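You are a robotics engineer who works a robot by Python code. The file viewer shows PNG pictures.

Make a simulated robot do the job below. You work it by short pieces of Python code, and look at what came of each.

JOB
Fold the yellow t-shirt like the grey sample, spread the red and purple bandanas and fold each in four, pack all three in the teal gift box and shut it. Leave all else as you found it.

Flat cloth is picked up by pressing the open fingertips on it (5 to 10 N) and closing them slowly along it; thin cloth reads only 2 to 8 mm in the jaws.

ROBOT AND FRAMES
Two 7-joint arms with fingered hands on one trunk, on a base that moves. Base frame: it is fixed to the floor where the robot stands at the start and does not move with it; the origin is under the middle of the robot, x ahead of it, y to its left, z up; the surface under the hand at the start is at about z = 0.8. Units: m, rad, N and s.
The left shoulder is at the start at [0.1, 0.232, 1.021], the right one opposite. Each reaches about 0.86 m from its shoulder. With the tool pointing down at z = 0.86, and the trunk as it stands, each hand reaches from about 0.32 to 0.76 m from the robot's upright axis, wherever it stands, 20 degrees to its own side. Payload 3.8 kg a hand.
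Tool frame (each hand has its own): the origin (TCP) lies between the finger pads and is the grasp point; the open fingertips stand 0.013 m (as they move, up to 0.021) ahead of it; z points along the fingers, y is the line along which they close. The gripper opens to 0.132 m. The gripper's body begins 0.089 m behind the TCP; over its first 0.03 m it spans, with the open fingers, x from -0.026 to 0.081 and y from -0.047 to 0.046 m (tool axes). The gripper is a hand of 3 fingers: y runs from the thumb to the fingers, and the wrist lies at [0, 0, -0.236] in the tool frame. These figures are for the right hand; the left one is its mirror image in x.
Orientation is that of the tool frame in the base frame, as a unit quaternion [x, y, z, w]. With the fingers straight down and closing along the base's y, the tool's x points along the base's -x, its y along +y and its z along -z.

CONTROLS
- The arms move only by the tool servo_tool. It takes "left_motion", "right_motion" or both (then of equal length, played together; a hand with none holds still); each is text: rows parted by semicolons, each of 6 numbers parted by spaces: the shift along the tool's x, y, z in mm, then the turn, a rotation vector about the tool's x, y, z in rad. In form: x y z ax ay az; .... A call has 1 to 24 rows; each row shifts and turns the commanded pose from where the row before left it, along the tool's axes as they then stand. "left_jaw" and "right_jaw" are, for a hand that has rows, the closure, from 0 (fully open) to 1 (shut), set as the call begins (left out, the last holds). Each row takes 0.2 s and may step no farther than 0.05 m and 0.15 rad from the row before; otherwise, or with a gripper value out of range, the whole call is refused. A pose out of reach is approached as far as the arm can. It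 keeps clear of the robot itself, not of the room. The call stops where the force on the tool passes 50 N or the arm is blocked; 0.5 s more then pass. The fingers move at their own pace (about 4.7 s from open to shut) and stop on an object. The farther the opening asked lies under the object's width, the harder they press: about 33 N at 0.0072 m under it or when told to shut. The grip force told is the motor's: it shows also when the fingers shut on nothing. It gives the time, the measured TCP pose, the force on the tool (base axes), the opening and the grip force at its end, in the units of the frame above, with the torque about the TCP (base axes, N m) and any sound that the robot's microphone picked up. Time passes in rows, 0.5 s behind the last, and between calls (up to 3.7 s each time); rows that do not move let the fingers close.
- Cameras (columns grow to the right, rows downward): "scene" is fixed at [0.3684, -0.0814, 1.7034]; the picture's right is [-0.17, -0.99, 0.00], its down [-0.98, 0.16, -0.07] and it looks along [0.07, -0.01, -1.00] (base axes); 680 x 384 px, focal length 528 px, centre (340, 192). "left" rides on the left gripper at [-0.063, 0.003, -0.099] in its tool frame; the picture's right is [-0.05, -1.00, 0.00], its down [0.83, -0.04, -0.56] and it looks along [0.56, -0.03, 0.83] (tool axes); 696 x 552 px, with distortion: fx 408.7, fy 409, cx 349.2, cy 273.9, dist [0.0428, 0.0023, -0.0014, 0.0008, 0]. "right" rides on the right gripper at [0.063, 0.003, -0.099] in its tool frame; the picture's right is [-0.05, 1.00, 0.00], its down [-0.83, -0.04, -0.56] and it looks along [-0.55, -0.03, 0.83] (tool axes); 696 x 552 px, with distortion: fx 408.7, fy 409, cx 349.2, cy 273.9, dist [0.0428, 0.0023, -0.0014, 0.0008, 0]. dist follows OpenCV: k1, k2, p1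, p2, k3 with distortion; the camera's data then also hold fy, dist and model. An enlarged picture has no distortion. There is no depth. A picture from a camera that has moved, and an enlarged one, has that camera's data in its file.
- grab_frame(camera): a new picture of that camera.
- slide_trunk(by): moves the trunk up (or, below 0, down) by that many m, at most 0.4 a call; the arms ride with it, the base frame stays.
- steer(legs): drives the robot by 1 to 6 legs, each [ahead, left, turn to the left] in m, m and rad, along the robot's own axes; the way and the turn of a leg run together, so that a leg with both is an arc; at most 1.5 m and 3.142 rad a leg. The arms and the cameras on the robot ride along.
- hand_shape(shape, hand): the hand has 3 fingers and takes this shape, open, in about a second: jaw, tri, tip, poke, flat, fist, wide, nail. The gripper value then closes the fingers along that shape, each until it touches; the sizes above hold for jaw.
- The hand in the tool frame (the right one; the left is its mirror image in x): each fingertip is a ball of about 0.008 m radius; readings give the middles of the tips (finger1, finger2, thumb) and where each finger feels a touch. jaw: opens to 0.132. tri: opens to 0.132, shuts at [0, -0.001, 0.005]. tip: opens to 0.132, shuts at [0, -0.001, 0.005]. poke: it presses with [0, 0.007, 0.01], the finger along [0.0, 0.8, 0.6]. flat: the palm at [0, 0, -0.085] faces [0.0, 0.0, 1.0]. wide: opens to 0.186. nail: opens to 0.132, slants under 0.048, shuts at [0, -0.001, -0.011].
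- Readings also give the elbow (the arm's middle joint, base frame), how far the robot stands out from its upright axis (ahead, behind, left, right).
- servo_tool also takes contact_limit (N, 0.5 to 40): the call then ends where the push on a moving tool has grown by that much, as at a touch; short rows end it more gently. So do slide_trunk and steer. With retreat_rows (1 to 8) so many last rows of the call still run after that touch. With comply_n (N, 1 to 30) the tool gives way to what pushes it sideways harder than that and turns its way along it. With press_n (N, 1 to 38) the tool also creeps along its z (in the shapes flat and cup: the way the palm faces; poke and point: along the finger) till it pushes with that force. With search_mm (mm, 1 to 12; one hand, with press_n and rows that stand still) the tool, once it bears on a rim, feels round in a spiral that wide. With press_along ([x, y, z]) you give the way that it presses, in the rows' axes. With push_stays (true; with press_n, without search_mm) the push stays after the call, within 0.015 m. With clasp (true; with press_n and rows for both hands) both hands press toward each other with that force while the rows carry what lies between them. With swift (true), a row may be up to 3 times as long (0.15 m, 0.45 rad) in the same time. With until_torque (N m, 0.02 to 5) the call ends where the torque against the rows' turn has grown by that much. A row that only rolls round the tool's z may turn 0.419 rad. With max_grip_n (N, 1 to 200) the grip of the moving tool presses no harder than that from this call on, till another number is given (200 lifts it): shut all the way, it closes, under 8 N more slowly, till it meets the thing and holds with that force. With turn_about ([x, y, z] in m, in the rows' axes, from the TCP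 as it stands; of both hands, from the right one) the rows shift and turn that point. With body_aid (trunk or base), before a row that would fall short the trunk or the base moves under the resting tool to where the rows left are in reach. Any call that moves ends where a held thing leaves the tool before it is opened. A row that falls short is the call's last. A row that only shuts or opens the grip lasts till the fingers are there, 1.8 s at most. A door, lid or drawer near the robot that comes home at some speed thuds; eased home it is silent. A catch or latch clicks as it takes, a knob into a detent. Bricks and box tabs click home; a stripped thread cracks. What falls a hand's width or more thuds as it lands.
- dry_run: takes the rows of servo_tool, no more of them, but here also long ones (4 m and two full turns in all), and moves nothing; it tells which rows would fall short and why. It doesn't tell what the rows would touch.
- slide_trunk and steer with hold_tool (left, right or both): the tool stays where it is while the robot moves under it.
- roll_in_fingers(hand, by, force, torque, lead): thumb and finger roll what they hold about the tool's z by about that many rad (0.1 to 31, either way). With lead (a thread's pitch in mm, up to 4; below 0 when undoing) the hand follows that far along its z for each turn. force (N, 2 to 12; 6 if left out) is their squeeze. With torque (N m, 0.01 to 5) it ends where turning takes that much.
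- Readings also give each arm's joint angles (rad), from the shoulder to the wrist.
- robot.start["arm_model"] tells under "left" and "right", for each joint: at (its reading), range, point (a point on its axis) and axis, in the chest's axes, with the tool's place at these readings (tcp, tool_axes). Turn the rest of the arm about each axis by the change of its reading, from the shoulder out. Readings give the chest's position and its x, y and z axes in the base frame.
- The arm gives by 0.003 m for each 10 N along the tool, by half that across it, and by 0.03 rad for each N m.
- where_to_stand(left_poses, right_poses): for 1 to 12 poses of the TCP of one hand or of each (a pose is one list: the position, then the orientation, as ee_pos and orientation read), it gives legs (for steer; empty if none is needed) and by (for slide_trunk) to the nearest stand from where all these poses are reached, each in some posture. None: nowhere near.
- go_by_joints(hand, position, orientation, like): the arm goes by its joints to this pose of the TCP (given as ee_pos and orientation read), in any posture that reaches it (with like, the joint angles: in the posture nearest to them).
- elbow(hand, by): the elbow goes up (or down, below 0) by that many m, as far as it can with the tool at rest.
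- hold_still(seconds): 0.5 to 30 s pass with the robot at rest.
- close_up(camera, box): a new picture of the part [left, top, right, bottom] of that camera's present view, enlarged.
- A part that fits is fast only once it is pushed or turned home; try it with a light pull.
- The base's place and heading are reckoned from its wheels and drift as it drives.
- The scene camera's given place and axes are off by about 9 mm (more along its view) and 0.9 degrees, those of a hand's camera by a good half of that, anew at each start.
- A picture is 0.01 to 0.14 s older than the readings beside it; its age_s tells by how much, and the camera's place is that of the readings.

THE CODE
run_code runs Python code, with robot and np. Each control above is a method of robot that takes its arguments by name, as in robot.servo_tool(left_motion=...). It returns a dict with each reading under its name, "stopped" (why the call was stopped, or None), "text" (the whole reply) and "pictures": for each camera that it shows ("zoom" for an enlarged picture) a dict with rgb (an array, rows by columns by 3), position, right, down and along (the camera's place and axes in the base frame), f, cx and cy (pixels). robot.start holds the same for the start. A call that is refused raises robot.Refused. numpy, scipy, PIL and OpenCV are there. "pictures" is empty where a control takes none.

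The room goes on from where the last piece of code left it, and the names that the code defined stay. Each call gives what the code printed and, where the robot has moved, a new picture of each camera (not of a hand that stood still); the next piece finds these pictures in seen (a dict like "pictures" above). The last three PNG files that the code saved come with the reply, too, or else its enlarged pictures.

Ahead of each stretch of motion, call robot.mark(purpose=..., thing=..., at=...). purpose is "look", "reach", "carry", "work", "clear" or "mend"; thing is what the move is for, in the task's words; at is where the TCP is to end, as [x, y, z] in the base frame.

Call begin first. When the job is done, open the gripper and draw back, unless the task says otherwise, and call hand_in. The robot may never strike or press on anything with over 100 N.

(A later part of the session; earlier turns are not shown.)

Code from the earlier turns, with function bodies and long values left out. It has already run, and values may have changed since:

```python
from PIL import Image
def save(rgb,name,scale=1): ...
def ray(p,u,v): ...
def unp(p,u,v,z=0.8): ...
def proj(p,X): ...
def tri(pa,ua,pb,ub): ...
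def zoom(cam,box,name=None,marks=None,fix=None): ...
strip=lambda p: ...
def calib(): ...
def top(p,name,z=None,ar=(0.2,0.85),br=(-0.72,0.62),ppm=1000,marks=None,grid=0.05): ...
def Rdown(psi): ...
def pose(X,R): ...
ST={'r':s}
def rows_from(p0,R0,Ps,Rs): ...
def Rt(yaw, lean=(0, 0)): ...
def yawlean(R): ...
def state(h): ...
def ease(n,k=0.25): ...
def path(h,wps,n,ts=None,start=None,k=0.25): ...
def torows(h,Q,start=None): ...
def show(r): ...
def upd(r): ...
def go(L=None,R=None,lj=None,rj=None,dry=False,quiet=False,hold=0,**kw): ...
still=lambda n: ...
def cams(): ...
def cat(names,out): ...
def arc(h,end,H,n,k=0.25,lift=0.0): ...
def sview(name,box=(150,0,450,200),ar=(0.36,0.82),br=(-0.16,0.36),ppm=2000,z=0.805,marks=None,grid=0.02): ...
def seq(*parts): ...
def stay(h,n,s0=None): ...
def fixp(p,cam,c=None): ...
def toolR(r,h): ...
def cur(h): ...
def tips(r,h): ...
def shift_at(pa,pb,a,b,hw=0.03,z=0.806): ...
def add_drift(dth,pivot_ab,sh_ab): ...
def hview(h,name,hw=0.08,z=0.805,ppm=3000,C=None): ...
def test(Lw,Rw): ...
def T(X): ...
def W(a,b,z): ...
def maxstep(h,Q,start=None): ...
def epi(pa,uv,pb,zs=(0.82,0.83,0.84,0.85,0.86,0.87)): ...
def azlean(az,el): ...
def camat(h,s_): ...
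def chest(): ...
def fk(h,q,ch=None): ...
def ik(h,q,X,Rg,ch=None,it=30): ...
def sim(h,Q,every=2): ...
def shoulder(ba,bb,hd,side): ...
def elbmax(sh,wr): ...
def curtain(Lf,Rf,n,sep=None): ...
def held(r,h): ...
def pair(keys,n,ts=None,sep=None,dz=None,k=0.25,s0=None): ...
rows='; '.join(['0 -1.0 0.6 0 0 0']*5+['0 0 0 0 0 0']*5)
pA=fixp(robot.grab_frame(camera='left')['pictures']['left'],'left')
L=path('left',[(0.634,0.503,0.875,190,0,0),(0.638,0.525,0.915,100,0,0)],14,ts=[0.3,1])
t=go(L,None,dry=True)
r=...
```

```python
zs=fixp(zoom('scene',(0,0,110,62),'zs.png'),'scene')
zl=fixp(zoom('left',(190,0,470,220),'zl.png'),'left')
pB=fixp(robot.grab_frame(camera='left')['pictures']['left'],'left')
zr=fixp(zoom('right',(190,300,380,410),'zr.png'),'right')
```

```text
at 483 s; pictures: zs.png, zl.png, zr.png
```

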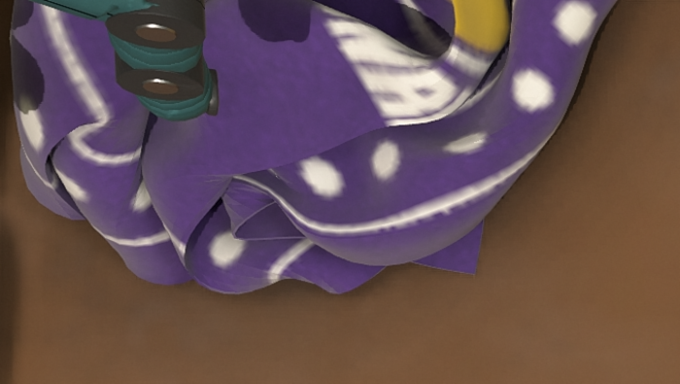

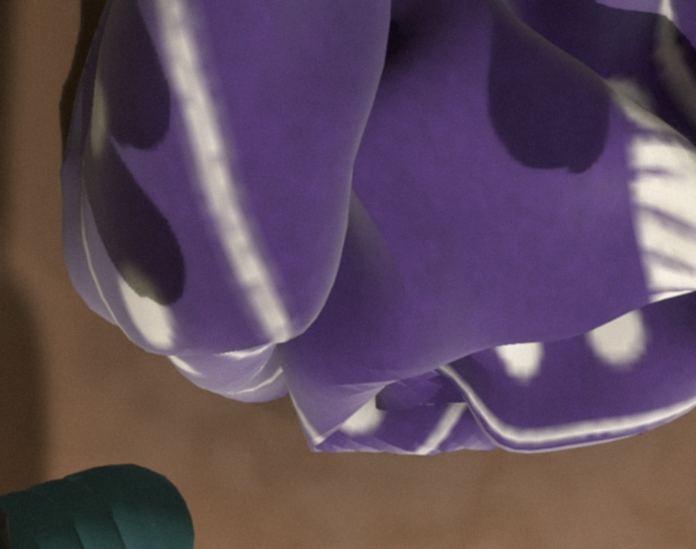

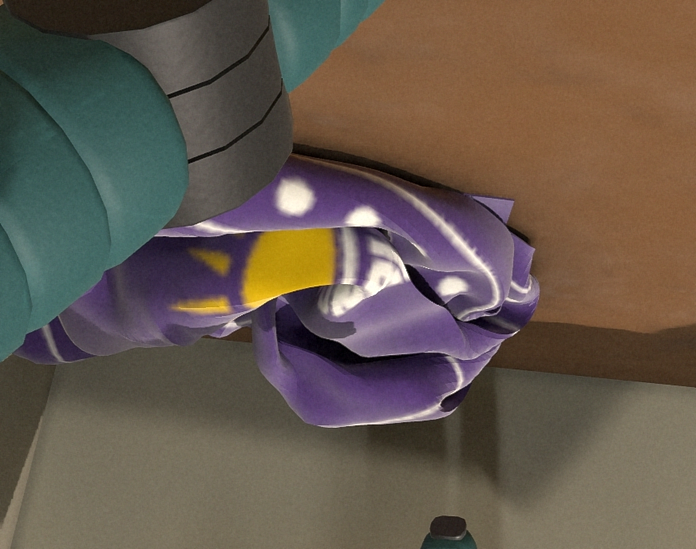

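```python
X,e=tri(pA,(499,170),zl,(280,338)); print('knee',T(X).round(3),e)
X,e=tri(zs,(105,120),zl,(280,338)); print('knee',T(X).round(3),e)
X,e=tri(pA,(550,45),zl,(145,310)); print('dot',T(X).round(3),e)
X,e=tri(zs,(30,130),zl,(145,310)); print('dot',T(X).round(3),e)
for uv in [(170,0),(225,200)]:
    print([T(unp(zl,*uv,z)).round(3) for z in (0.855,0.87)])
for uv in [(355,180),(390,30),(70,200),(100,30)]:
    print(uv,[T(unp(zl,*uv,z)).round(3) for z in (0.83,0.85)])
print([T(unp(pA,*uv,0.865)).round(3) for uv in [(600,158),(690,155)]])
```

```text
knee [0.651 0.548 0.851] 0.0038443569795062215
knee [0.65  0.551 0.847] 0.0023072738391518906
dot [0.65  0.57  0.845] 0.0037541872944363125
dot [0.647 0.574 0.84 ] 0.003055945262971216
[array([0.692, 0.57 , 0.855]), array([0.693, 0.568, 0.87 ])]
[array([0.67 , 0.56 , 0.855]), array([0.673, 0.559, 0.87 ])]
(355, 180) [array([0.673, 0.543, 0.83 ]), array([0.676, 0.543, 0.85 ])]
(390, 30) [array([0.695, 0.542, 0.83 ]), array([0.695, 0.542, 0.85 ])]
(70, 200) [array([0.66 , 0.588, 0.83 ]), array([0.664, 0.583, 0.85 ])]
(100, 30) [array([0.685, 0.585, 0.83 ]), array([0.686, 0.58 , 0.85 ])]
[array([0.658, 0.556, 0.865]), array([0.671, 0.561, 0.865])]
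at 483 s; pictures: none, as the robot has not moved
```

```python
robot.mark(purpose='reach',thing='purple bandana',at=list(W(0.674,0.562,0.833)))
L=path('left',[(0.668,0.557,0.885,104,3,1),(0.674,0.562,0.833,105,4,2)],8,ts=[0.55,1])
t=go(L,None,dry=True); sim('left',L,7)
if 'every row' in t:
    r=go(L,None,quiet=True); print(r['left_force'])
    r=go(still(11),None,lj=1); print(held(r,'left'),r['left_fingertips'])
```

```text
every row is in reach
left fingertips at the last pose, as now bent (base frame): [[0.811, 0.394, 0.83], [0.788, 0.393, 0.828], [0.799, 0.332, 0.829]]
0 [0.642 0.53  0.913] elb [0.349 0.526 1.081] wr [0.64  0.53  1.149] q [ 2.12  1.36 -1.28  1.01 -1.47  1.78 -1.3 ] err 0.0001
7 [0.674 0.562 0.833] elb [0.361 0.523 1.048] wr [0.658 0.554 1.069] q [ 1.97  1.31 -1.3   0.9  -1.5   1.56 -1.32] err 0.0001
[0.1, 0.4, 0.5]
t 490.3 stopped: None
  left [  0.6744   0.5624   0.8329 105.2999   3.9886   1.9277] F [0.4, 0.1, 1.0] gap 0.0 grip 33.3 j [1.965, 1.309, -1.288, 0.899, -1.506, 1.564, -1.314] elb [0.3636 0.5211 1.0459]
  right [  0.6399   0.1203   0.9193 189.8514  -0.0631  24.9322] F [0.3, -0.3, -0.1] gap 0.0288 grip 0.1 j [2.327, 0.81, -1.417, 1.318, -1.1, 1.267, 0.883] elb [ 0.4731 -0.2285  1.103 ]
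  > left joints allow a turn about the tool's z of: [1.571, -4.189]
0.0153 [[-0.0126, 0.0073, 0.0066], [0.0121, 0.0084, 0.0063], [-0.0002, -0.0069, 0.0052]]
at 490 s; pictures: scene, left
```

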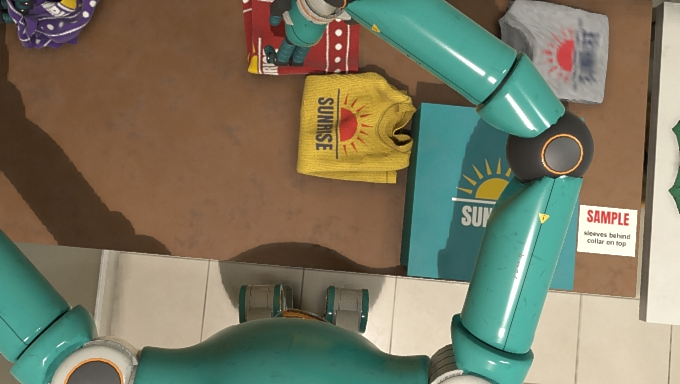

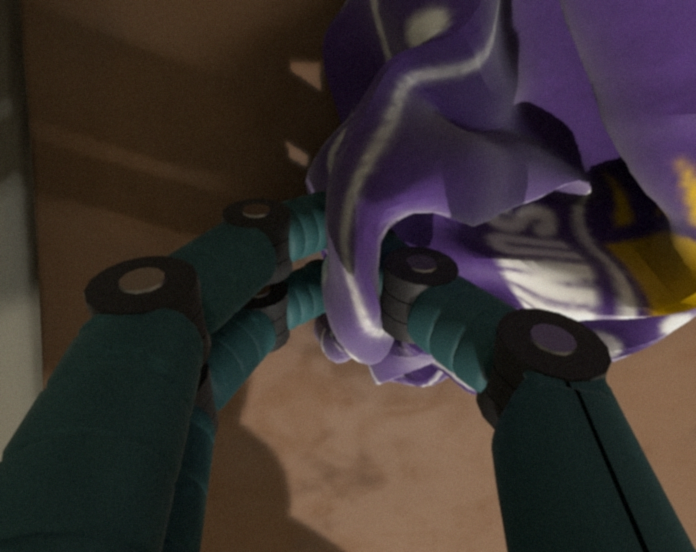

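```python
robot.mark(purpose='work',thing='purple bandana',at=list(W(0.56,0.34,1.27)))
L=path('left',[(0.655,0.53,0.98,112,12,3),(0.60,0.42,1.17,128,26,-4),(0.56,0.34,1.27,140,32,-12)],19)
R=path('right',[(0.555,0.14,0.945,185,0,55)],19)
t=go(L,R,dry=True); sim('left',L,6); print(maxstep('left',L))
if 'every row' in t:
    r=go(L,R,rj=0.68); print(held(r,'left'))
```

```text
every row is in reach
left fingertips at the last pose, as now bent (base frame): [[0.638, 0.188, 1.263], [0.619, 0.175, 1.258], [0.635, 0.171, 1.269]]
right fingertips at the last pose, as now bent (base frame): [[0.55, -0.011, 0.931], [0.551, 0.003, 0.95], [0.595, -0.014, 0.944]]
0 [0.674 0.562 0.838] elb [0.36  0.523 1.049] wr [0.656 0.553 1.074] q [ 1.97  1.32 -1.29  0.91 -1.51  1.57 -1.3 ] err 0.0
6 [0.651 0.523 1.   ] elb [0.324 0.537 1.109] wr [0.597 0.511 1.23 ] q [ 2.24  1.45 -1.21  1.16 -1.54  1.76 -0.99] err 0.0
12 [0.602 0.424 1.165] elb [0.31  0.522 1.162] wr [0.5   0.438 1.377] q [ 2.54  1.43 -1.07  1.3  -1.47  1.93 -0.47] err 0.0
18 [0.56 0.34 1.27] elb [0.314 0.483 1.21 ] wr [0.436 0.387 1.466] q [ 2.76  1.29 -0.99  1.22 -1.41  2.   -0.06] err 0.0
(np.float64(33.62274973883011), np.float64(0.0691841744909918))
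t 494.4 stopped: None
  left [  0.5599   0.3389   1.2695 139.7081  31.9229 -11.7556] F [0.0, -0.2, -0.6] gap 0.0 grip 33.6 j [2.758, 1.286, -1.0, 1.222, -1.41, 2.0, -0.058] elb [0.3154 0.481  1.2109]
  right [  0.5555   0.1393   0.9449 185.0754   0.3288  55.0188] F [0.3, -0.2, -0.4] gap 0.0416 grip 0.1 j [2.103, 1.122, -1.271, 1.885, -1.058, 0.695, 1.056] elb [ 0.445  -0.3355  1.0642]
  > left joints allow a turn about the tool's z of: [2.967, -2.967]
  > right joints allow a turn about the tool's z of: [3.316, -4.189]
0.0142
at 494 s; pictures: scene, right, left
```

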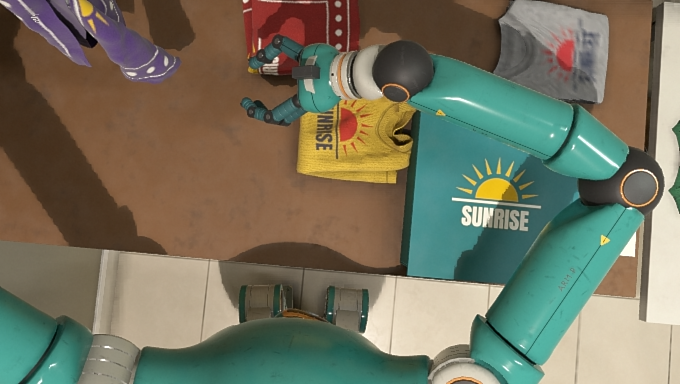

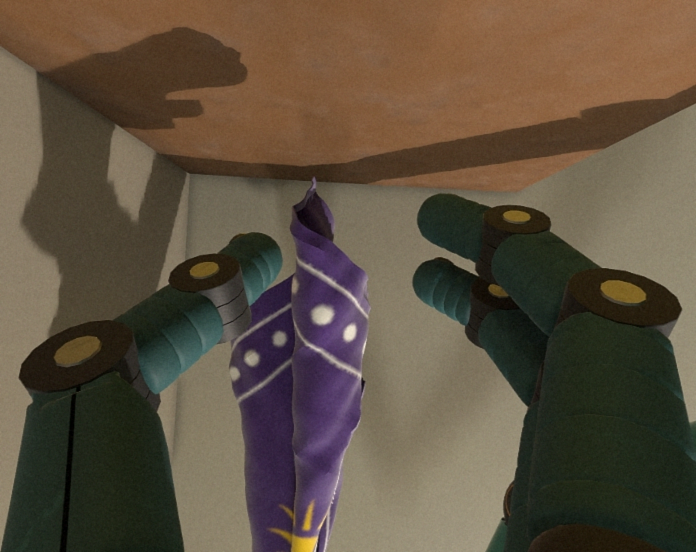

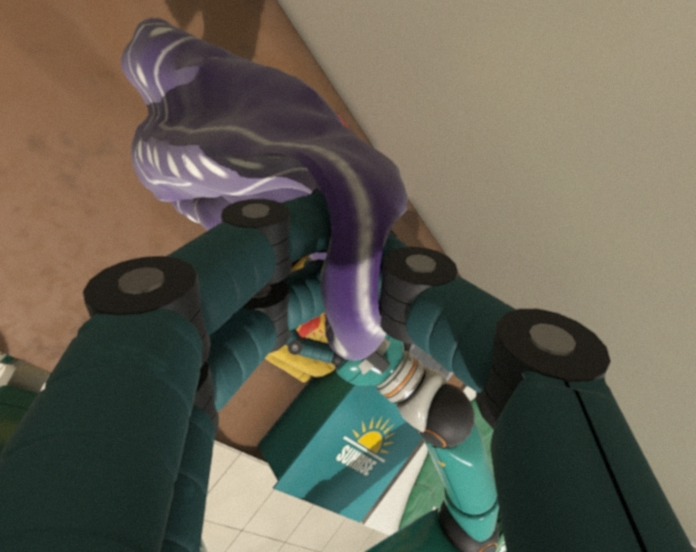

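```python
zs=fixp(zoom('scene',(0,0,200,113),'zs.png'),'scene')
zr=fixp(zoom('right',(200,160,420,400),'zr.png'),'right')
zr2=fixp(zoom('right',(170,300,450,552),'zr2.png'),'right')
```

```text
at 497 s; pictures: zs.png, zr.png, zr2.png
```

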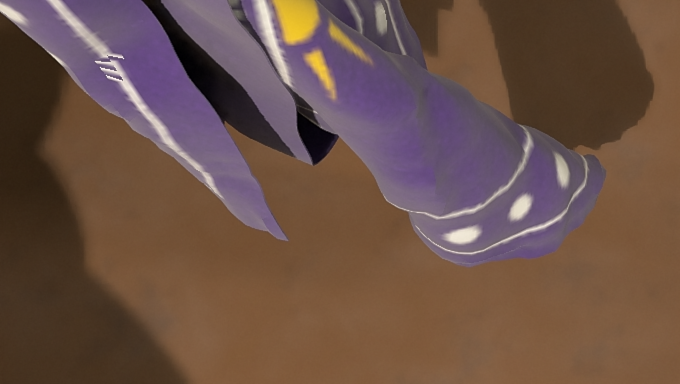

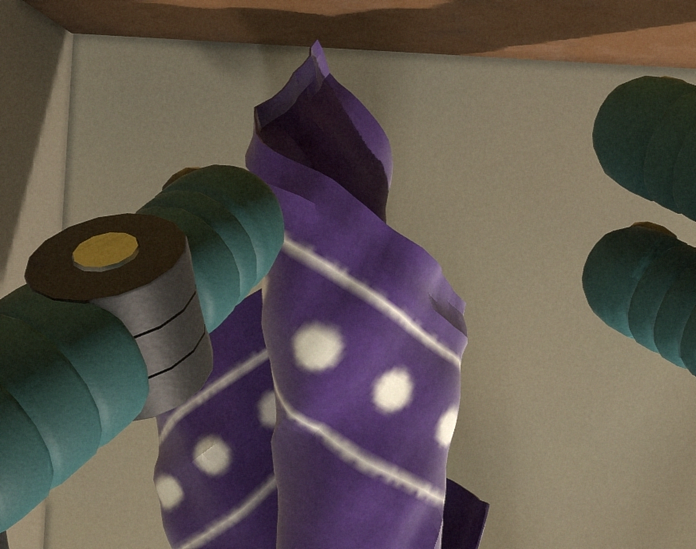

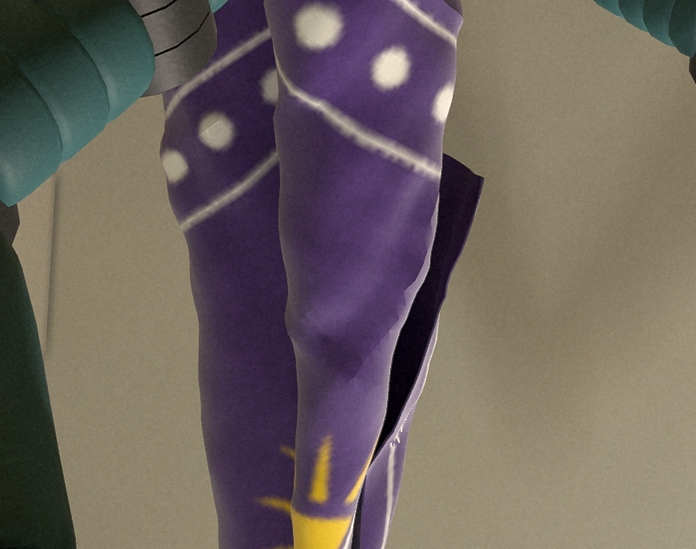

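```python
for n,a_,p_,b_ in [('flap tip',(287,240),zr2,(483,178)),('flap edge',(225,122),zr2,(372,466)),('flap mark',(110,68),zr2,(398,437)),('flap line end',(218,195),zr2,(438,320)),('tube dot1',(561,169),zr,(318,346)),('tube dot2',(521,207),zr,(393,389)),('tube dot3',(463,235),zr,(450,427)),('tube low',(603,172),zr,(250,155))]:
    X,e=tri(zs,a_,p_,b_); print(n,T(X).round(3),round(e,4))
epi(zr,(318,42),zs,zs=(0.85,0.86,0.87,0.88,0.89))
zl=fixp(zoom('left',(100,0,420,260),'zl.png'),'left')
zs2=fixp(zoom('scene',(0,0,110,80),'zs2.png'),'scene')
zr3=fixp(zoom('right',(300,350,400,552),'zr3.png'),'right')
```

```text
flap tip [0.531 0.343 1.03 ] 0.0019
flap edge [0.557 0.324 1.118] 0.0175
flap mark [0.558 0.357 1.128] 0.0015
flap line end [0.539 0.345 1.079] 0.0107
tube dot1 [0.584 0.264 0.972] 0.0042
tube dot2 [0.564 0.274 0.983] 0.0032
tube dot3 [0.548 0.291 0.996] 0.0028
tube low [0.601 0.263 0.923] 0.0001
   [0.6045 0.4364 0.85  ] [285. 178.]
   [0.5999 0.3959 0.86  ] [359. 190.]
   [0.5953 0.3554 0.87  ] [436. 201.]
   [0.5907 0.3149 0.88  ] [514. 213.]
   [0.586  0.2744 0.89  ] [595. 225.]
at 497 s; pictures: zl.png, zs2.png, zr3.png
```

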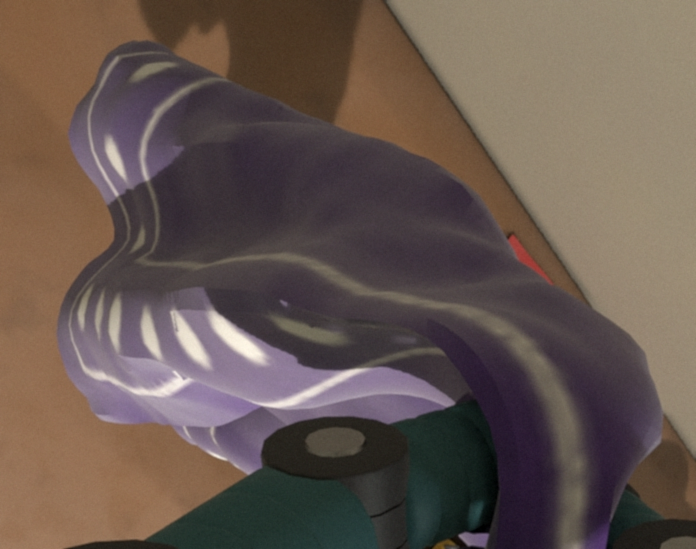

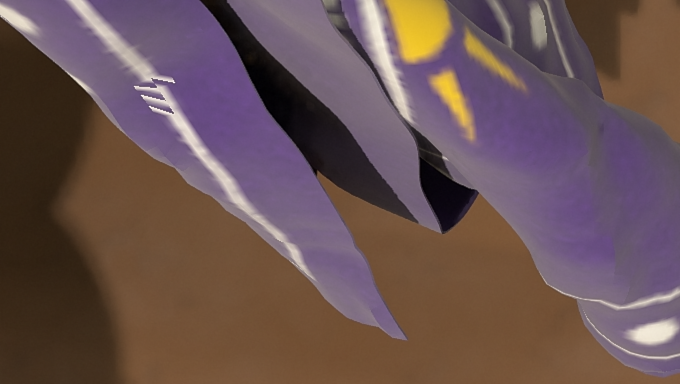

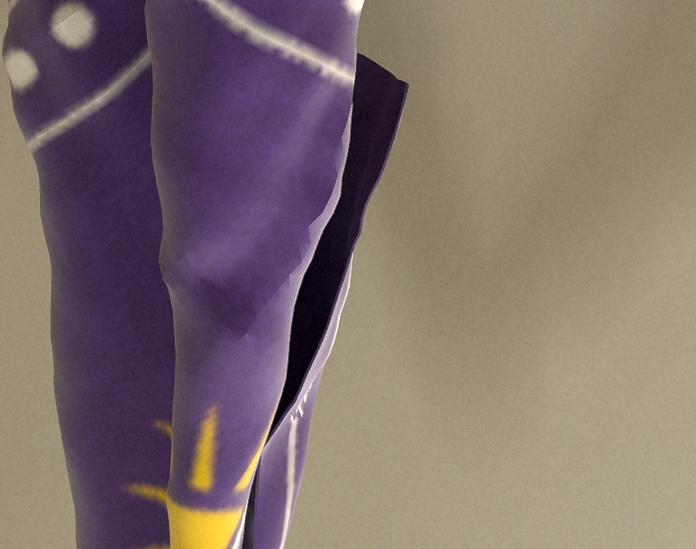

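```python
X,e=tri(zl,(100,418),zs2,(405,338)); print('tip',T(X).round(3),e)
X,e=tri(zl,(100,418),zr3,(408,85)); print('tip',T(X).round(3),e)
for uv in [(100,418),(68,370),(58,325),(80,280),(110,245)]:
    print(uv,[T(unp(zl,*uv,z)).round(3) for z in (1.03,1.015,1.0)])
epi(zr3,(360,55),zl,zs=(1.02,1.025,1.03,1.035))
print('edge up'); 
for uv in [(385,170),(358,238),(325,340)]:
    epi(zr3,uv,zs2,zs=(1.05,1.065,1.08,1.095,1.11))
X,e=tri(zs2,(443,232),zl,(400,440)); 
print([T(unp(zs2,443,232,z)).round(3) for z in (1.05,1.08,1.11,1.14)])
```

```text
tip [0.529 0.341 1.035] 0.004633149563488605
tip [0.528 0.341 1.029] 0.003857420235118014
(100, 418) [array([0.526, 0.341, 1.03 ]), array([0.526, 0.338, 1.015]), array([0.525, 0.334, 1.   ])]
(68, 370) [array([0.532, 0.358, 1.03 ]), array([0.532, 0.355, 1.015]), array([0.531, 0.353, 1.   ])]
(58, 325) [array([0.541, 0.369, 1.03 ]), array([0.541, 0.367, 1.015]), array([0.541, 0.365, 1.   ])]
(80, 280) [array([0.557, 0.373, 1.03 ]), array([0.557, 0.371, 1.015]), array([0.558, 0.37 , 1.   ])]
(110, 245) [array([0.571, 0.374, 1.03 ]), array([0.573, 0.372, 1.015]), array([0.574, 0.371, 1.   ])]
   [0.5442 0.3354 1.02  ] [144. 386.]
   [0.5433 0.3587 1.025 ] [ 87. 341.]
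   [0.5423 0.382  1.03  ] [ 22. 291.]
   [0.5414 0.4054 1.035 ] [-52. 233.]
edge up
   [0.5366 0.3313 1.05  ] [416. 304.]
   [0.5335 0.379  1.065 ] [197. 280.]
   [0.5303 0.4268 1.08  ] [-33. 255.]
   [0.5271 0.4746 1.095 ] [-275.  229.]
   [0.524  0.5223 1.11  ] [-530.  202.]
   [0.5455 0.2817 1.05  ] [612. 289.]
   [0.5438 0.3219 1.065 ] [429. 262.]
   [0.542 0.362 1.08 ] [237. 235.]
   [0.5402 0.4022 1.095 ] [ 35. 205.]
   [0.5384 0.4423 1.11  ] [-177.  175.]
   [0.5532 0.2316 1.05  ] [809. 279.]
   [0.5526 0.264  1.065 ] [662. 250.]
   [0.552  0.2964 1.08  ] [508. 221.]
   [0.5514 0.3288 1.095 ] [347. 189.]
   [0.5508 0.3613 1.11  ] [177. 157.]
[array([0.556, 0.327, 1.05 ]), array([0.548, 0.312, 1.08 ]), array([0.539, 0.297, 1.11 ]), array([0.531, 0.283, 1.14 ])]
at 497 s; pictures: none, as the robot has not moved
```

```python
la=azlean(47,76)
def tcp_for_thumb(th,yaw,la,ty=-0.029):
    Rm=Rt(yaw,la); return np.array(th)-T(Rm@np.array([0,ty,0.004]))
p0=tcp_for_thumb((0.515,0.292,1.037),137,la); print(p0)
robot.mark(purpose='reach',thing='purple bandana',at=list(W(*p0)))
R=path('right',[(0.505,0.215,1.0,160,25,60),(*p0,137,*la)],13,ts=[0.55,1])
print(maxstep('right',R))
t=go(None,R,dry=True); sim('right',R,6)
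if 'every row' in t:
    r=go(None,R)
    print(T(tips(r,'right')))
    zs=fixp(zoom('scene',(0,0,200,140),'zs.png'),'scene')
```

```text
[0.4911 0.3089 1.038 ]
(np.float64(21.59712249351751), np.float64(0.0878026195508995))
every row is in reach
right fingertips at the last pose, as now bent (base frame): [[0.541, 0.194, 1.025], [0.546, 0.197, 1.049], [0.573, 0.144, 1.037]]
0 [0.553 0.142 0.947] elb [ 0.447 -0.334  1.067] wr [ 0.549 -0.053  1.081] q [ 2.12  1.13 -1.28  1.91 -1.08  0.67  1.1 ] err 0.0
6 [0.505 0.214 1.   ] elb [ 0.456 -0.28   1.12 ] wr [0.423 0.017 1.1  ] q [ 2.36  0.99 -1.39  2.21 -2.23  0.66  2.66] err 0.0001
12 [0.491 0.309 1.038] elb [ 0.482 -0.116  1.054] wr [0.335 0.141 1.095] q [ 2.23  0.43 -1.14  2.06 -2.69  1.41  2.98] err 0.0002
t 500.0 stopped: None
  left [  0.56     0.3389   1.2696 139.5936  31.8835 -11.9511] F [-0.1, -0.2, -0.7] gap 0.0 grip 33.0 j [2.775, 1.293, -1.035, 1.222, -1.395, 1.988, -0.063] elb [0.3132 0.4815 1.212 ]
  right [  0.49     0.3086   1.0382 137.3653  51.426   55.9489] F [0.5, -0.1, -0.5] gap 0.0419 grip 0.1 j [2.161, 0.401, -1.072, 2.063, -2.71, 1.436, 2.897] elb [ 0.4826 -0.1141  1.032 ]
  > right joints allow a turn about the tool's z of: [0.349, -6.283]
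[[0.4702 0.3291 1.0258]
 [0.474  0.3341 1.0489]
 [0.5158 0.2913 1.037 ]]
at 500 s; pictures: scene, right, zs.png
```

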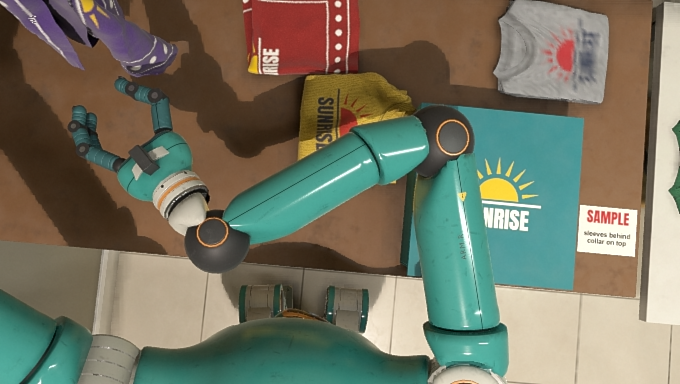

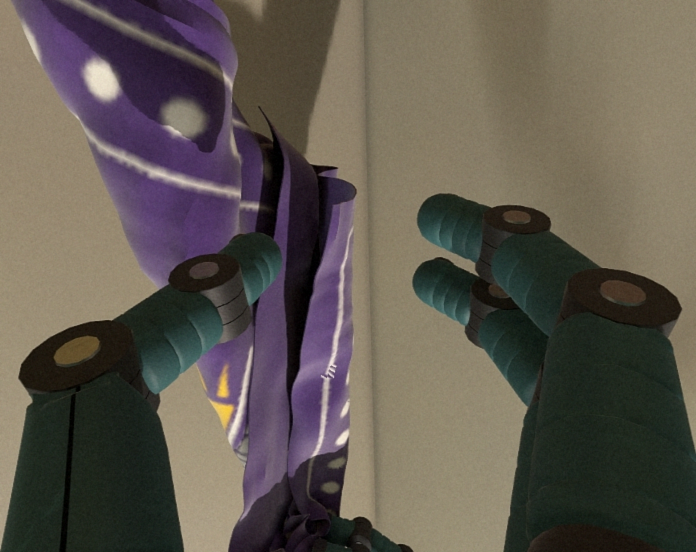

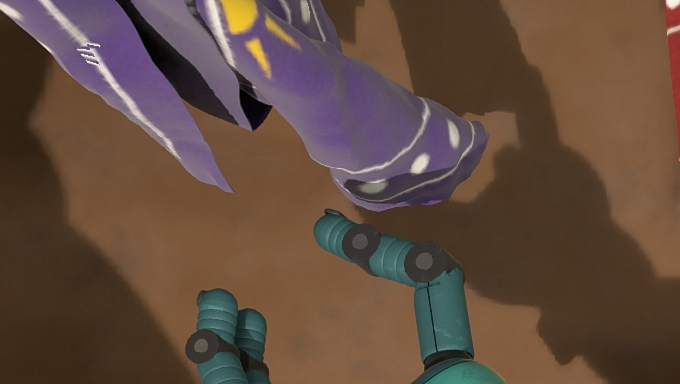

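```python
zr=fixp(zoom('right',(200,80,420,330),'zr.png'),'right')
pr=fixp(robot.grab_frame(camera='right')['pictures']['right'],'right')
for n,a_,b_ in [('B tip',(233,193),(356,189)),('B tip b',(233,193),(337,167)),('dark tip',(253,130),(260,105)),('dark tip b',(270,107),(260,105)),('mark',(90,55),(330,372)),('thumb',(333,232),(257,257))]:
    X,e=tri(zs,a_,pr,b_); print(n,T(X).round(4),round(e,4))
print(proj(pr,np.array([W(0.529,0.342,1.03),W(0.541,0.367,1.02),W(0.544,0.327,1.067)])))
```

```text
B tip [0.5289 0.3481 1.0269] 0.0122
B tip b [0.5339 0.349  1.0189] 0.0036
dark tip [0.575  0.3506 0.994 ] 0.0073
dark tip b [0.5847 0.3502 0.9922] 0.0051
mark [0.5569 0.3567 1.1301] 0.0036
thumb [0.5153 0.2926 1.0391] 0.0054
[[330.7225 197.3961]
 [350.2926 164.3486]
 [287.3245 286.6633]]
at 500 s; pictures: zr.png
```

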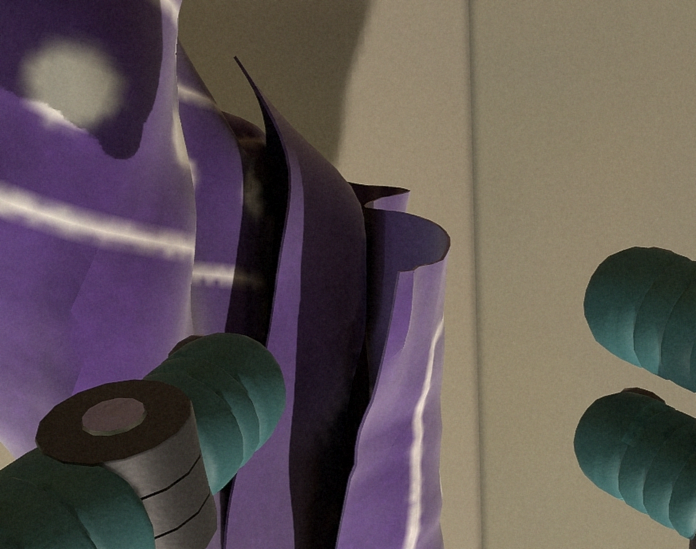

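```python
s0=state('right'); th0=T(tips(ST['r'],'right'))[2]
d1=np.array([0.544,0.324,1.034])-th0; d2=np.array([0.548,0.353,1.040])-th0
robot.mark(purpose='reach',thing='purple bandana',at=list(W(*(s0[:3]+d2))))
R=path('right',[s0[:3]+d1,s0[:3]+d2],7)
t=go(None,R,dry=True)
if 'every row' in t:
    r=go(None,R)
    zs=fixp(zoom('scene',(0,0,200,140),'zs.png'),'scene')
```

```text
every row is in reach
right fingertips at the last pose, as now bent (base frame): [[0.588, 0.244, 1.028], [0.593, 0.247, 1.051], [0.621, 0.195, 1.04]]
t 501.7 stopped: None
  left [  0.56     0.3389   1.2695 139.5936  31.8835 -11.9511] F [0.1, -0.2, -0.8] gap 0.0 grip 33.1 j [2.773, 1.293, -1.035, 1.223, -1.393, 1.986, -0.061] elb [0.3129 0.4827 1.2122]
  right [  0.522    0.3706   1.0412 137.4053  51.5229  55.9181] F [0.4, -0.2, -0.5] gap 0.0419 grip 0.1 j [2.161, 0.255, -1.054, 1.772, -2.751, 1.304, 2.793] elb [ 0.4695 -0.07    1.0209]
  > right joints allow a turn about the tool's z of: [0.349, -6.283]
at 502 s; pictures: scene, right, zs.png
```

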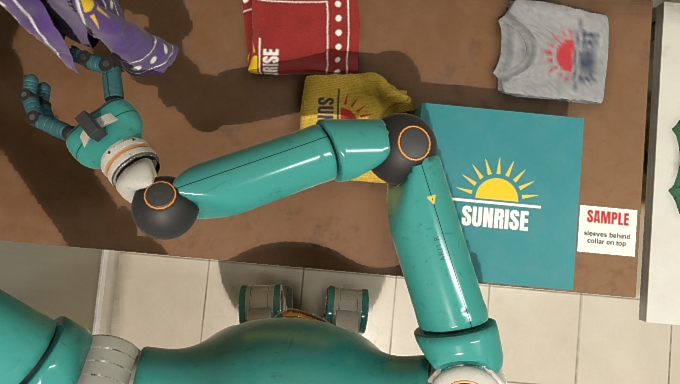

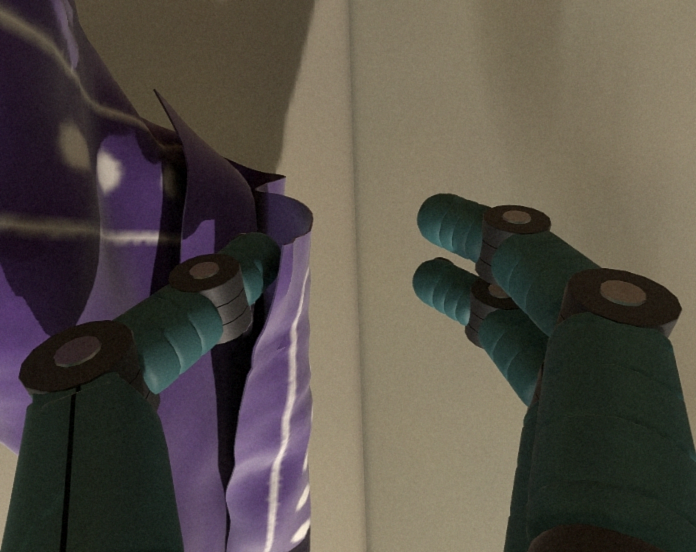

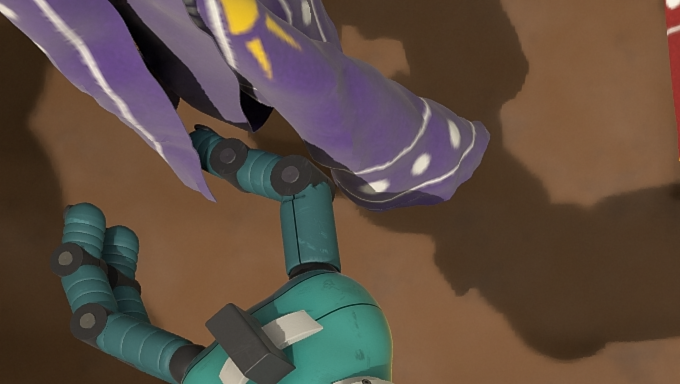

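```python
robot.mark(purpose='work',thing='purple bandana',at=list(W(0.537,0.362,1.046)))
rows='; '.join(['-2 -1.5 1.5 0 0 0']*3+['0 -2.6 0 0 0 0']*5+['0 0 0 0 0 0']*5)
r=go(None,rows,rj=1); print(held(r,'right'),r['right_fingertips'])
```

```text
t 504.7 stopped: None
  left [  0.5601   0.339    1.2693 139.5936  31.8835 -11.9511] F [-0.2, 0.0, -0.7] gap 0.0 grip 33.4 j [2.773, 1.293, -1.035, 1.223, -1.393, 1.986, -0.061] elb [0.3129 0.4827 1.2122]
  right [  0.5396   0.3627   1.0457 137.3653  51.426   55.9489] F [0.7, -0.4, -0.3] gap 0.0 grip 32.4 j [2.149, 0.29, -1.035, 1.759, -2.731, 1.265, 2.756] elb [ 0.4737 -0.0813  1.02  ]
  > right joints allow a turn about the tool's z of: [0.524, -6.283]
0.0048000000000000004 [[0.0125, -0.0001, 0.005], [-0.012, 0.0027, 0.005], [0.0, -0.0021, 0.0032]]
at 505 s; pictures: scene, right
```

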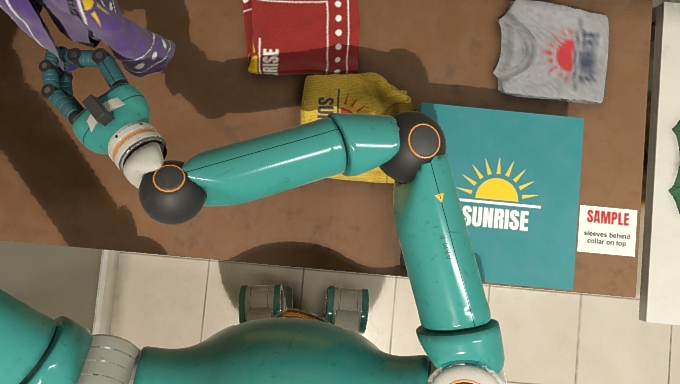

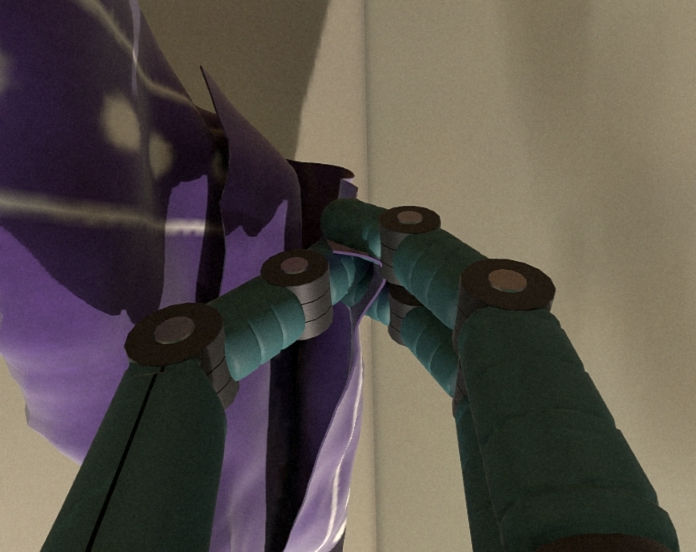

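```python
robot.mark(purpose='work',thing='purple bandana',at=list(W(0.55,0.215,1.295)))
R=path('right',[(0.535,0.27,1.14,150,44,42),(0.55,0.215,1.295,175,34,26)],14)
L=path('left',[(0.555,0.385,1.205,140,26,-14)],14)
d=np.linalg.norm(L[:,:3]-R[:,:3],axis=1); print(d.round(3))
t=go(L,R,dry=True); sim('right',R,6); print(maxstep('right',R))
if 'every row' in t:
    r=go(L,R); print(held(r,'right'),held(r,'left'))
```

```text
[0.22  0.205 0.184 0.165 0.15  0.138 0.131 0.13  0.135 0.146 0.161 0.176
 0.188 0.192]
every row is in reach
left fingertips at the last pose, as now bent (base frame): [[0.645, 0.233, 1.198], [0.626, 0.219, 1.195], [0.641, 0.216, 1.204]]
right fingertips at the last pose, as now bent (base frame): [[0.588, 0.052, 1.286], [0.59, 0.075, 1.295], [0.591, 0.062, 1.294]]
0 [0.539 0.357 1.05 ] elb [ 0.476 -0.082  1.025] wr [0.384 0.19  1.11 ] q [ 2.16  0.3  -1.03  1.77 -2.7   1.28  2.74] err 0.0001
6 [0.535 0.259 1.16 ] elb [ 0.461 -0.131  1.144] wr [0.388 0.123 1.284] q [ 2.46  0.52 -0.85  1.68 -2.04  1.52  2.22] err 0.0
12 [0.549 0.215 1.289] elb [ 0.382 -0.088  1.247] wr [0.421 0.116 1.461] q [ 2.85  0.42 -0.84  0.89 -1.73  1.75  1.35] err 0.0
13 [0.55  0.215 1.295] elb [ 0.375 -0.082  1.251] wr [0.422 0.117 1.468] q [ 2.88  0.4  -0.84  0.83 -1.73  1.76  1.3 ] err 0.0
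(np.float64(28.048147888942687), np.float64(0.08920958468684854))
t 508.1 stopped: None
  left [  0.5545   0.3809   1.2079 140.0305  26.5831 -14.766 ] F [-2.7, -7.4, 6.2] gap 0.0 grip 32.8 j [2.613, 1.461, -1.007, 1.344, -1.278, 1.946, -0.084] elb [0.2965 0.5246 1.172 ]
  right [  0.5494   0.2186   1.2911 175.1774  33.4275  25.3999] F [3.1, 7.4, -7.1] gap 0.0 grip 32.7 j [2.882, 0.384, -0.836, 0.798, -1.74, 1.768, 1.281] elb [ 0.3712 -0.0776  1.25  ]
  > left joints allow a turn about the tool's z of: [2.793, -3.142]
  > right joints allow a turn about the tool's z of: [1.745, -4.189]
0.0019 0.0142
at 508 s; pictures: scene, right, left
```

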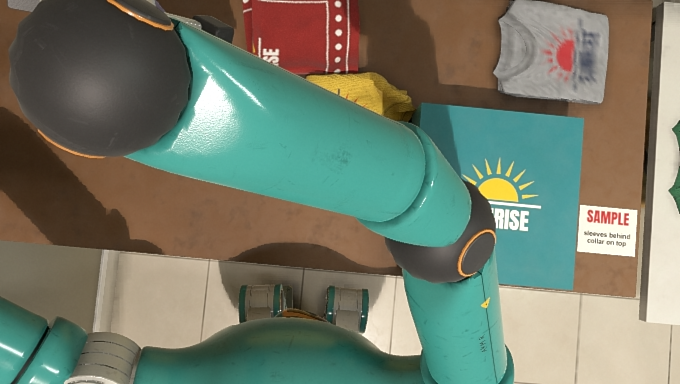

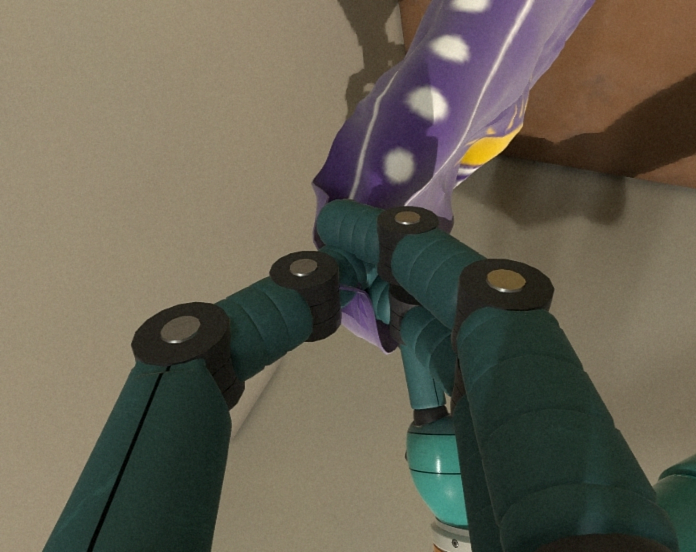

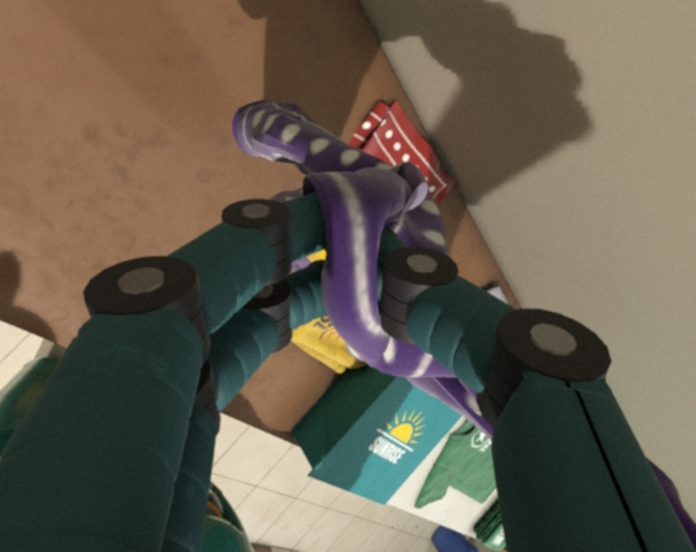

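```python
robot.mark(purpose='clear',thing='purple bandana',at=list(W(0.545,0.39,1.22)))
L=path('left',[(0.554,0.372,1.213,140,26,-14),(0.548,0.385,1.228,140,25,-14)],7,ts=[0.45,1],k=0.2)
t=go(L,None,dry=True)
r=go(L,None,lj=0.66); print(held(r,'right'))
```

```text
every row is in reach
left fingertips at the last pose, as now bent (base frame): [[0.639, 0.239, 1.218], [0.62, 0.225, 1.216], [0.636, 0.222, 1.224]]
t 510.2 stopped: None
  left [  0.5477   0.3888   1.226  140.4183  24.4706 -13.1035] F [0.1, -0.4, -0.3] gap 0.0448 grip 0.1 j [2.719, 1.421, -1.1, 1.241, -1.281, 2.016, -0.126] elb [0.2963 0.5131 1.191 ]
  right [  0.5501   0.2155   1.295  174.7738  33.9278  25.7581] F [0.6, -0.3, -0.6] gap 0.0 grip 33.2 j [2.875, 0.398, -0.833, 0.819, -1.744, 1.766, 1.295] elb [ 0.3733 -0.0824  1.2511]
  > left joints allow a turn about the tool's z of: [2.793, -3.142]
0.0012
at 510 s; pictures: scene, right, left
```

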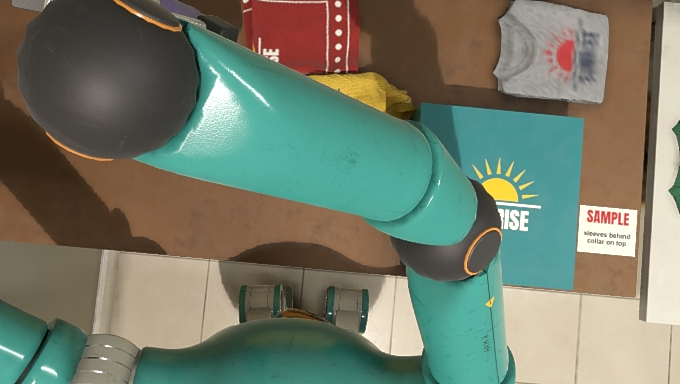

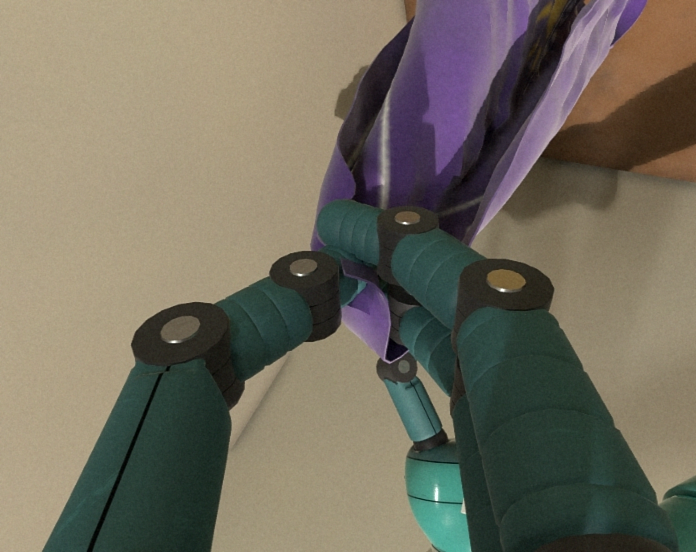

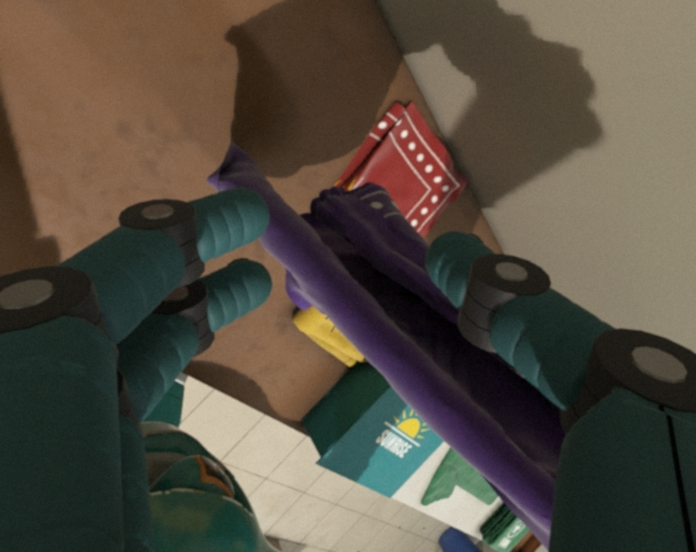

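```python
pA=fixp(robot.grab_frame(camera='left')['pictures']['left'],'left')
zA=fixp(zoom('left',(170,110,470,350),'zl.png'),'left')
for uv in [(209,181),(234,143),(318,200),(375,184),(290,290)]:
    print(uv,[T(unp(pA,*uv,z)).round(3) for z in (1.0,0.96,0.92,0.86)])
zs=fixp(zoom('scene',(120,0,300,100),'zs.png'),'scene')
```

```text
(209, 181) [array([0.524, 0.365, 1.   ]), array([0.522, 0.352, 0.96 ]), array([0.519, 0.34 , 0.92 ]), array([0.516, 0.321, 0.86 ])]
(234, 143) [array([0.557, 0.371, 1.   ]), array([0.559, 0.36 , 0.96 ]), array([0.561, 0.348, 0.92 ]), array([0.563, 0.331, 0.86 ])]
(318, 200) [array([0.576, 0.289, 1.   ]), array([0.58 , 0.267, 0.96 ]), array([0.584, 0.245, 0.92 ]), array([0.59 , 0.213, 0.86 ])]
(375, 184) [array([0.624, 0.26 , 1.   ]), array([0.635, 0.234, 0.96 ]), array([0.645, 0.208, 0.92 ]), array([0.66 , 0.169, 0.86 ])]
(290, 290) [array([0.5  , 0.244, 1.   ]), array([0.495, 0.216, 0.96 ]), array([0.489, 0.188, 0.92 ]), array([0.481, 0.147, 0.86 ])]
at 515 s; pictures: zl.png, zs.png
```

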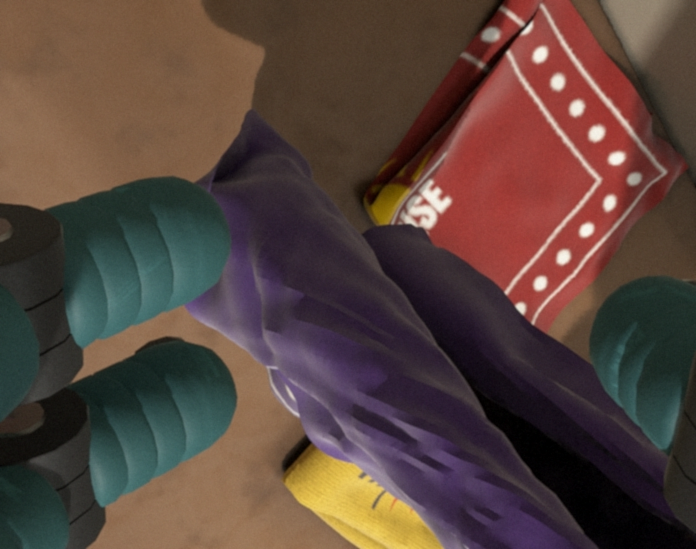

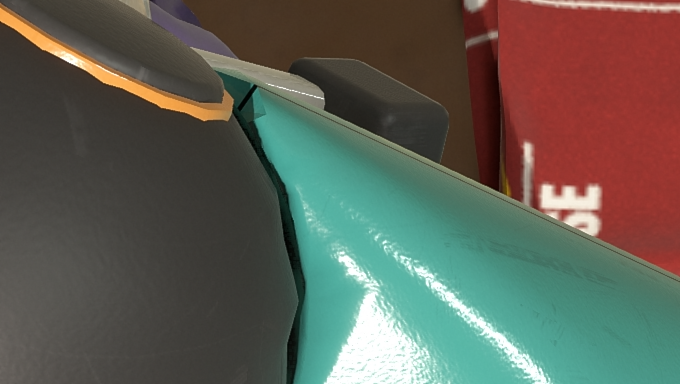

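```python
robot.mark(purpose='reach',thing='purple bandana',at=list(W(0.50,0.41,0.99)))
L=path('left',[(0.525,0.42,1.12,150,26,-25),(0.50,0.41,0.995,160,26,-42)],12)
t=go(L,None,dry=True); sim('left',L,3); print(maxstep('left',L))
```

```text
every row is in reach
left fingertips at the last pose, as now bent (base frame): [[0.578, 0.275, 0.967], [0.562, 0.26, 0.978], [0.616, 0.248, 1.011]]
0 [0.546 0.392 1.22 ] elb [0.291 0.52  1.186] wr [0.449 0.446 1.429] q [ 2.7   1.44 -1.1   1.27 -1.27  2.   -0.11] err 0.0002
3 [0.533 0.415 1.159] elb [0.242 0.569 1.14 ] wr [0.433 0.494 1.358] q [ 2.51  1.7  -1.08  1.51 -1.1   1.79 -0.03] err 0.0
6 [0.519 0.42  1.089] elb [0.177 0.594 1.111] wr [0.419 0.53  1.273] q [ 2.33  1.94 -1.16  1.72 -0.9   1.49 -0.04] err 0.0
9 [0.505 0.415 1.018] elb [0.124 0.599 1.099] wr [0.409 0.557 1.181] q [ 2.21  2.11 -1.35  1.88 -0.69  1.21 -0.17] err 0.0
11 [0.5   0.41  0.995] elb [0.113 0.599 1.096] wr [0.405 0.563 1.149] q [ 2.19  2.15 -1.43  1.92 -0.62  1.13 -0.23] err 0.0002
(np.float64(24.519221031672274), np.float64(0.07172788857898997))
at 515 s; pictures: scene
```

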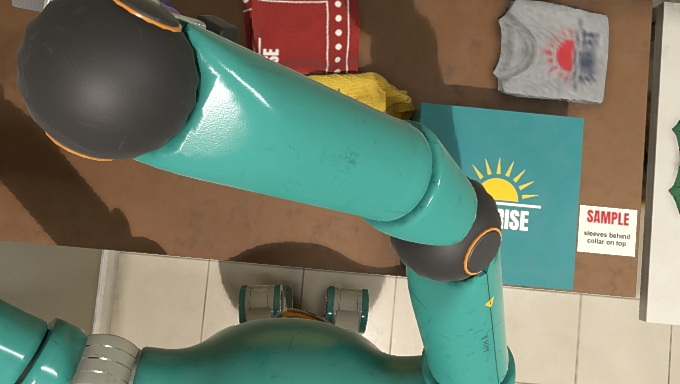

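```python
r=go(L,None); print(held(r,'right'))
pB=fixp(robot.grab_frame(camera='left')['pictures']['left'],'left')
Image.fromarray(robot.grab_frame(camera='right')['pictures']['right']['rgb']).save('r.png')
```

```text
t 519.1 stopped: None
  left [  0.5005   0.4084   0.9938 159.6736  26.0717 -42.0523] F [0.2, -0.7, 0.0] gap 0.0448 grip 0.1 j [2.176, 2.15, -1.415, 1.923, -0.616, 1.119, -0.236] elb [0.1157 0.599  1.0961]
  right [  0.5499   0.2156   1.2949 174.7738  33.9278  25.7581] F [0.6, -0.2, -0.5] gap 0.0 grip 32.7 j [2.882, 0.394, -0.833, 0.808, -1.744, 1.768, 1.29] elb [ 0.3721 -0.0807  1.25  ]
  > left joints allow a turn about the tool's z of: [2.793, -3.316]
0.0012
at 519 s; pictures: scene, left, r.png
```

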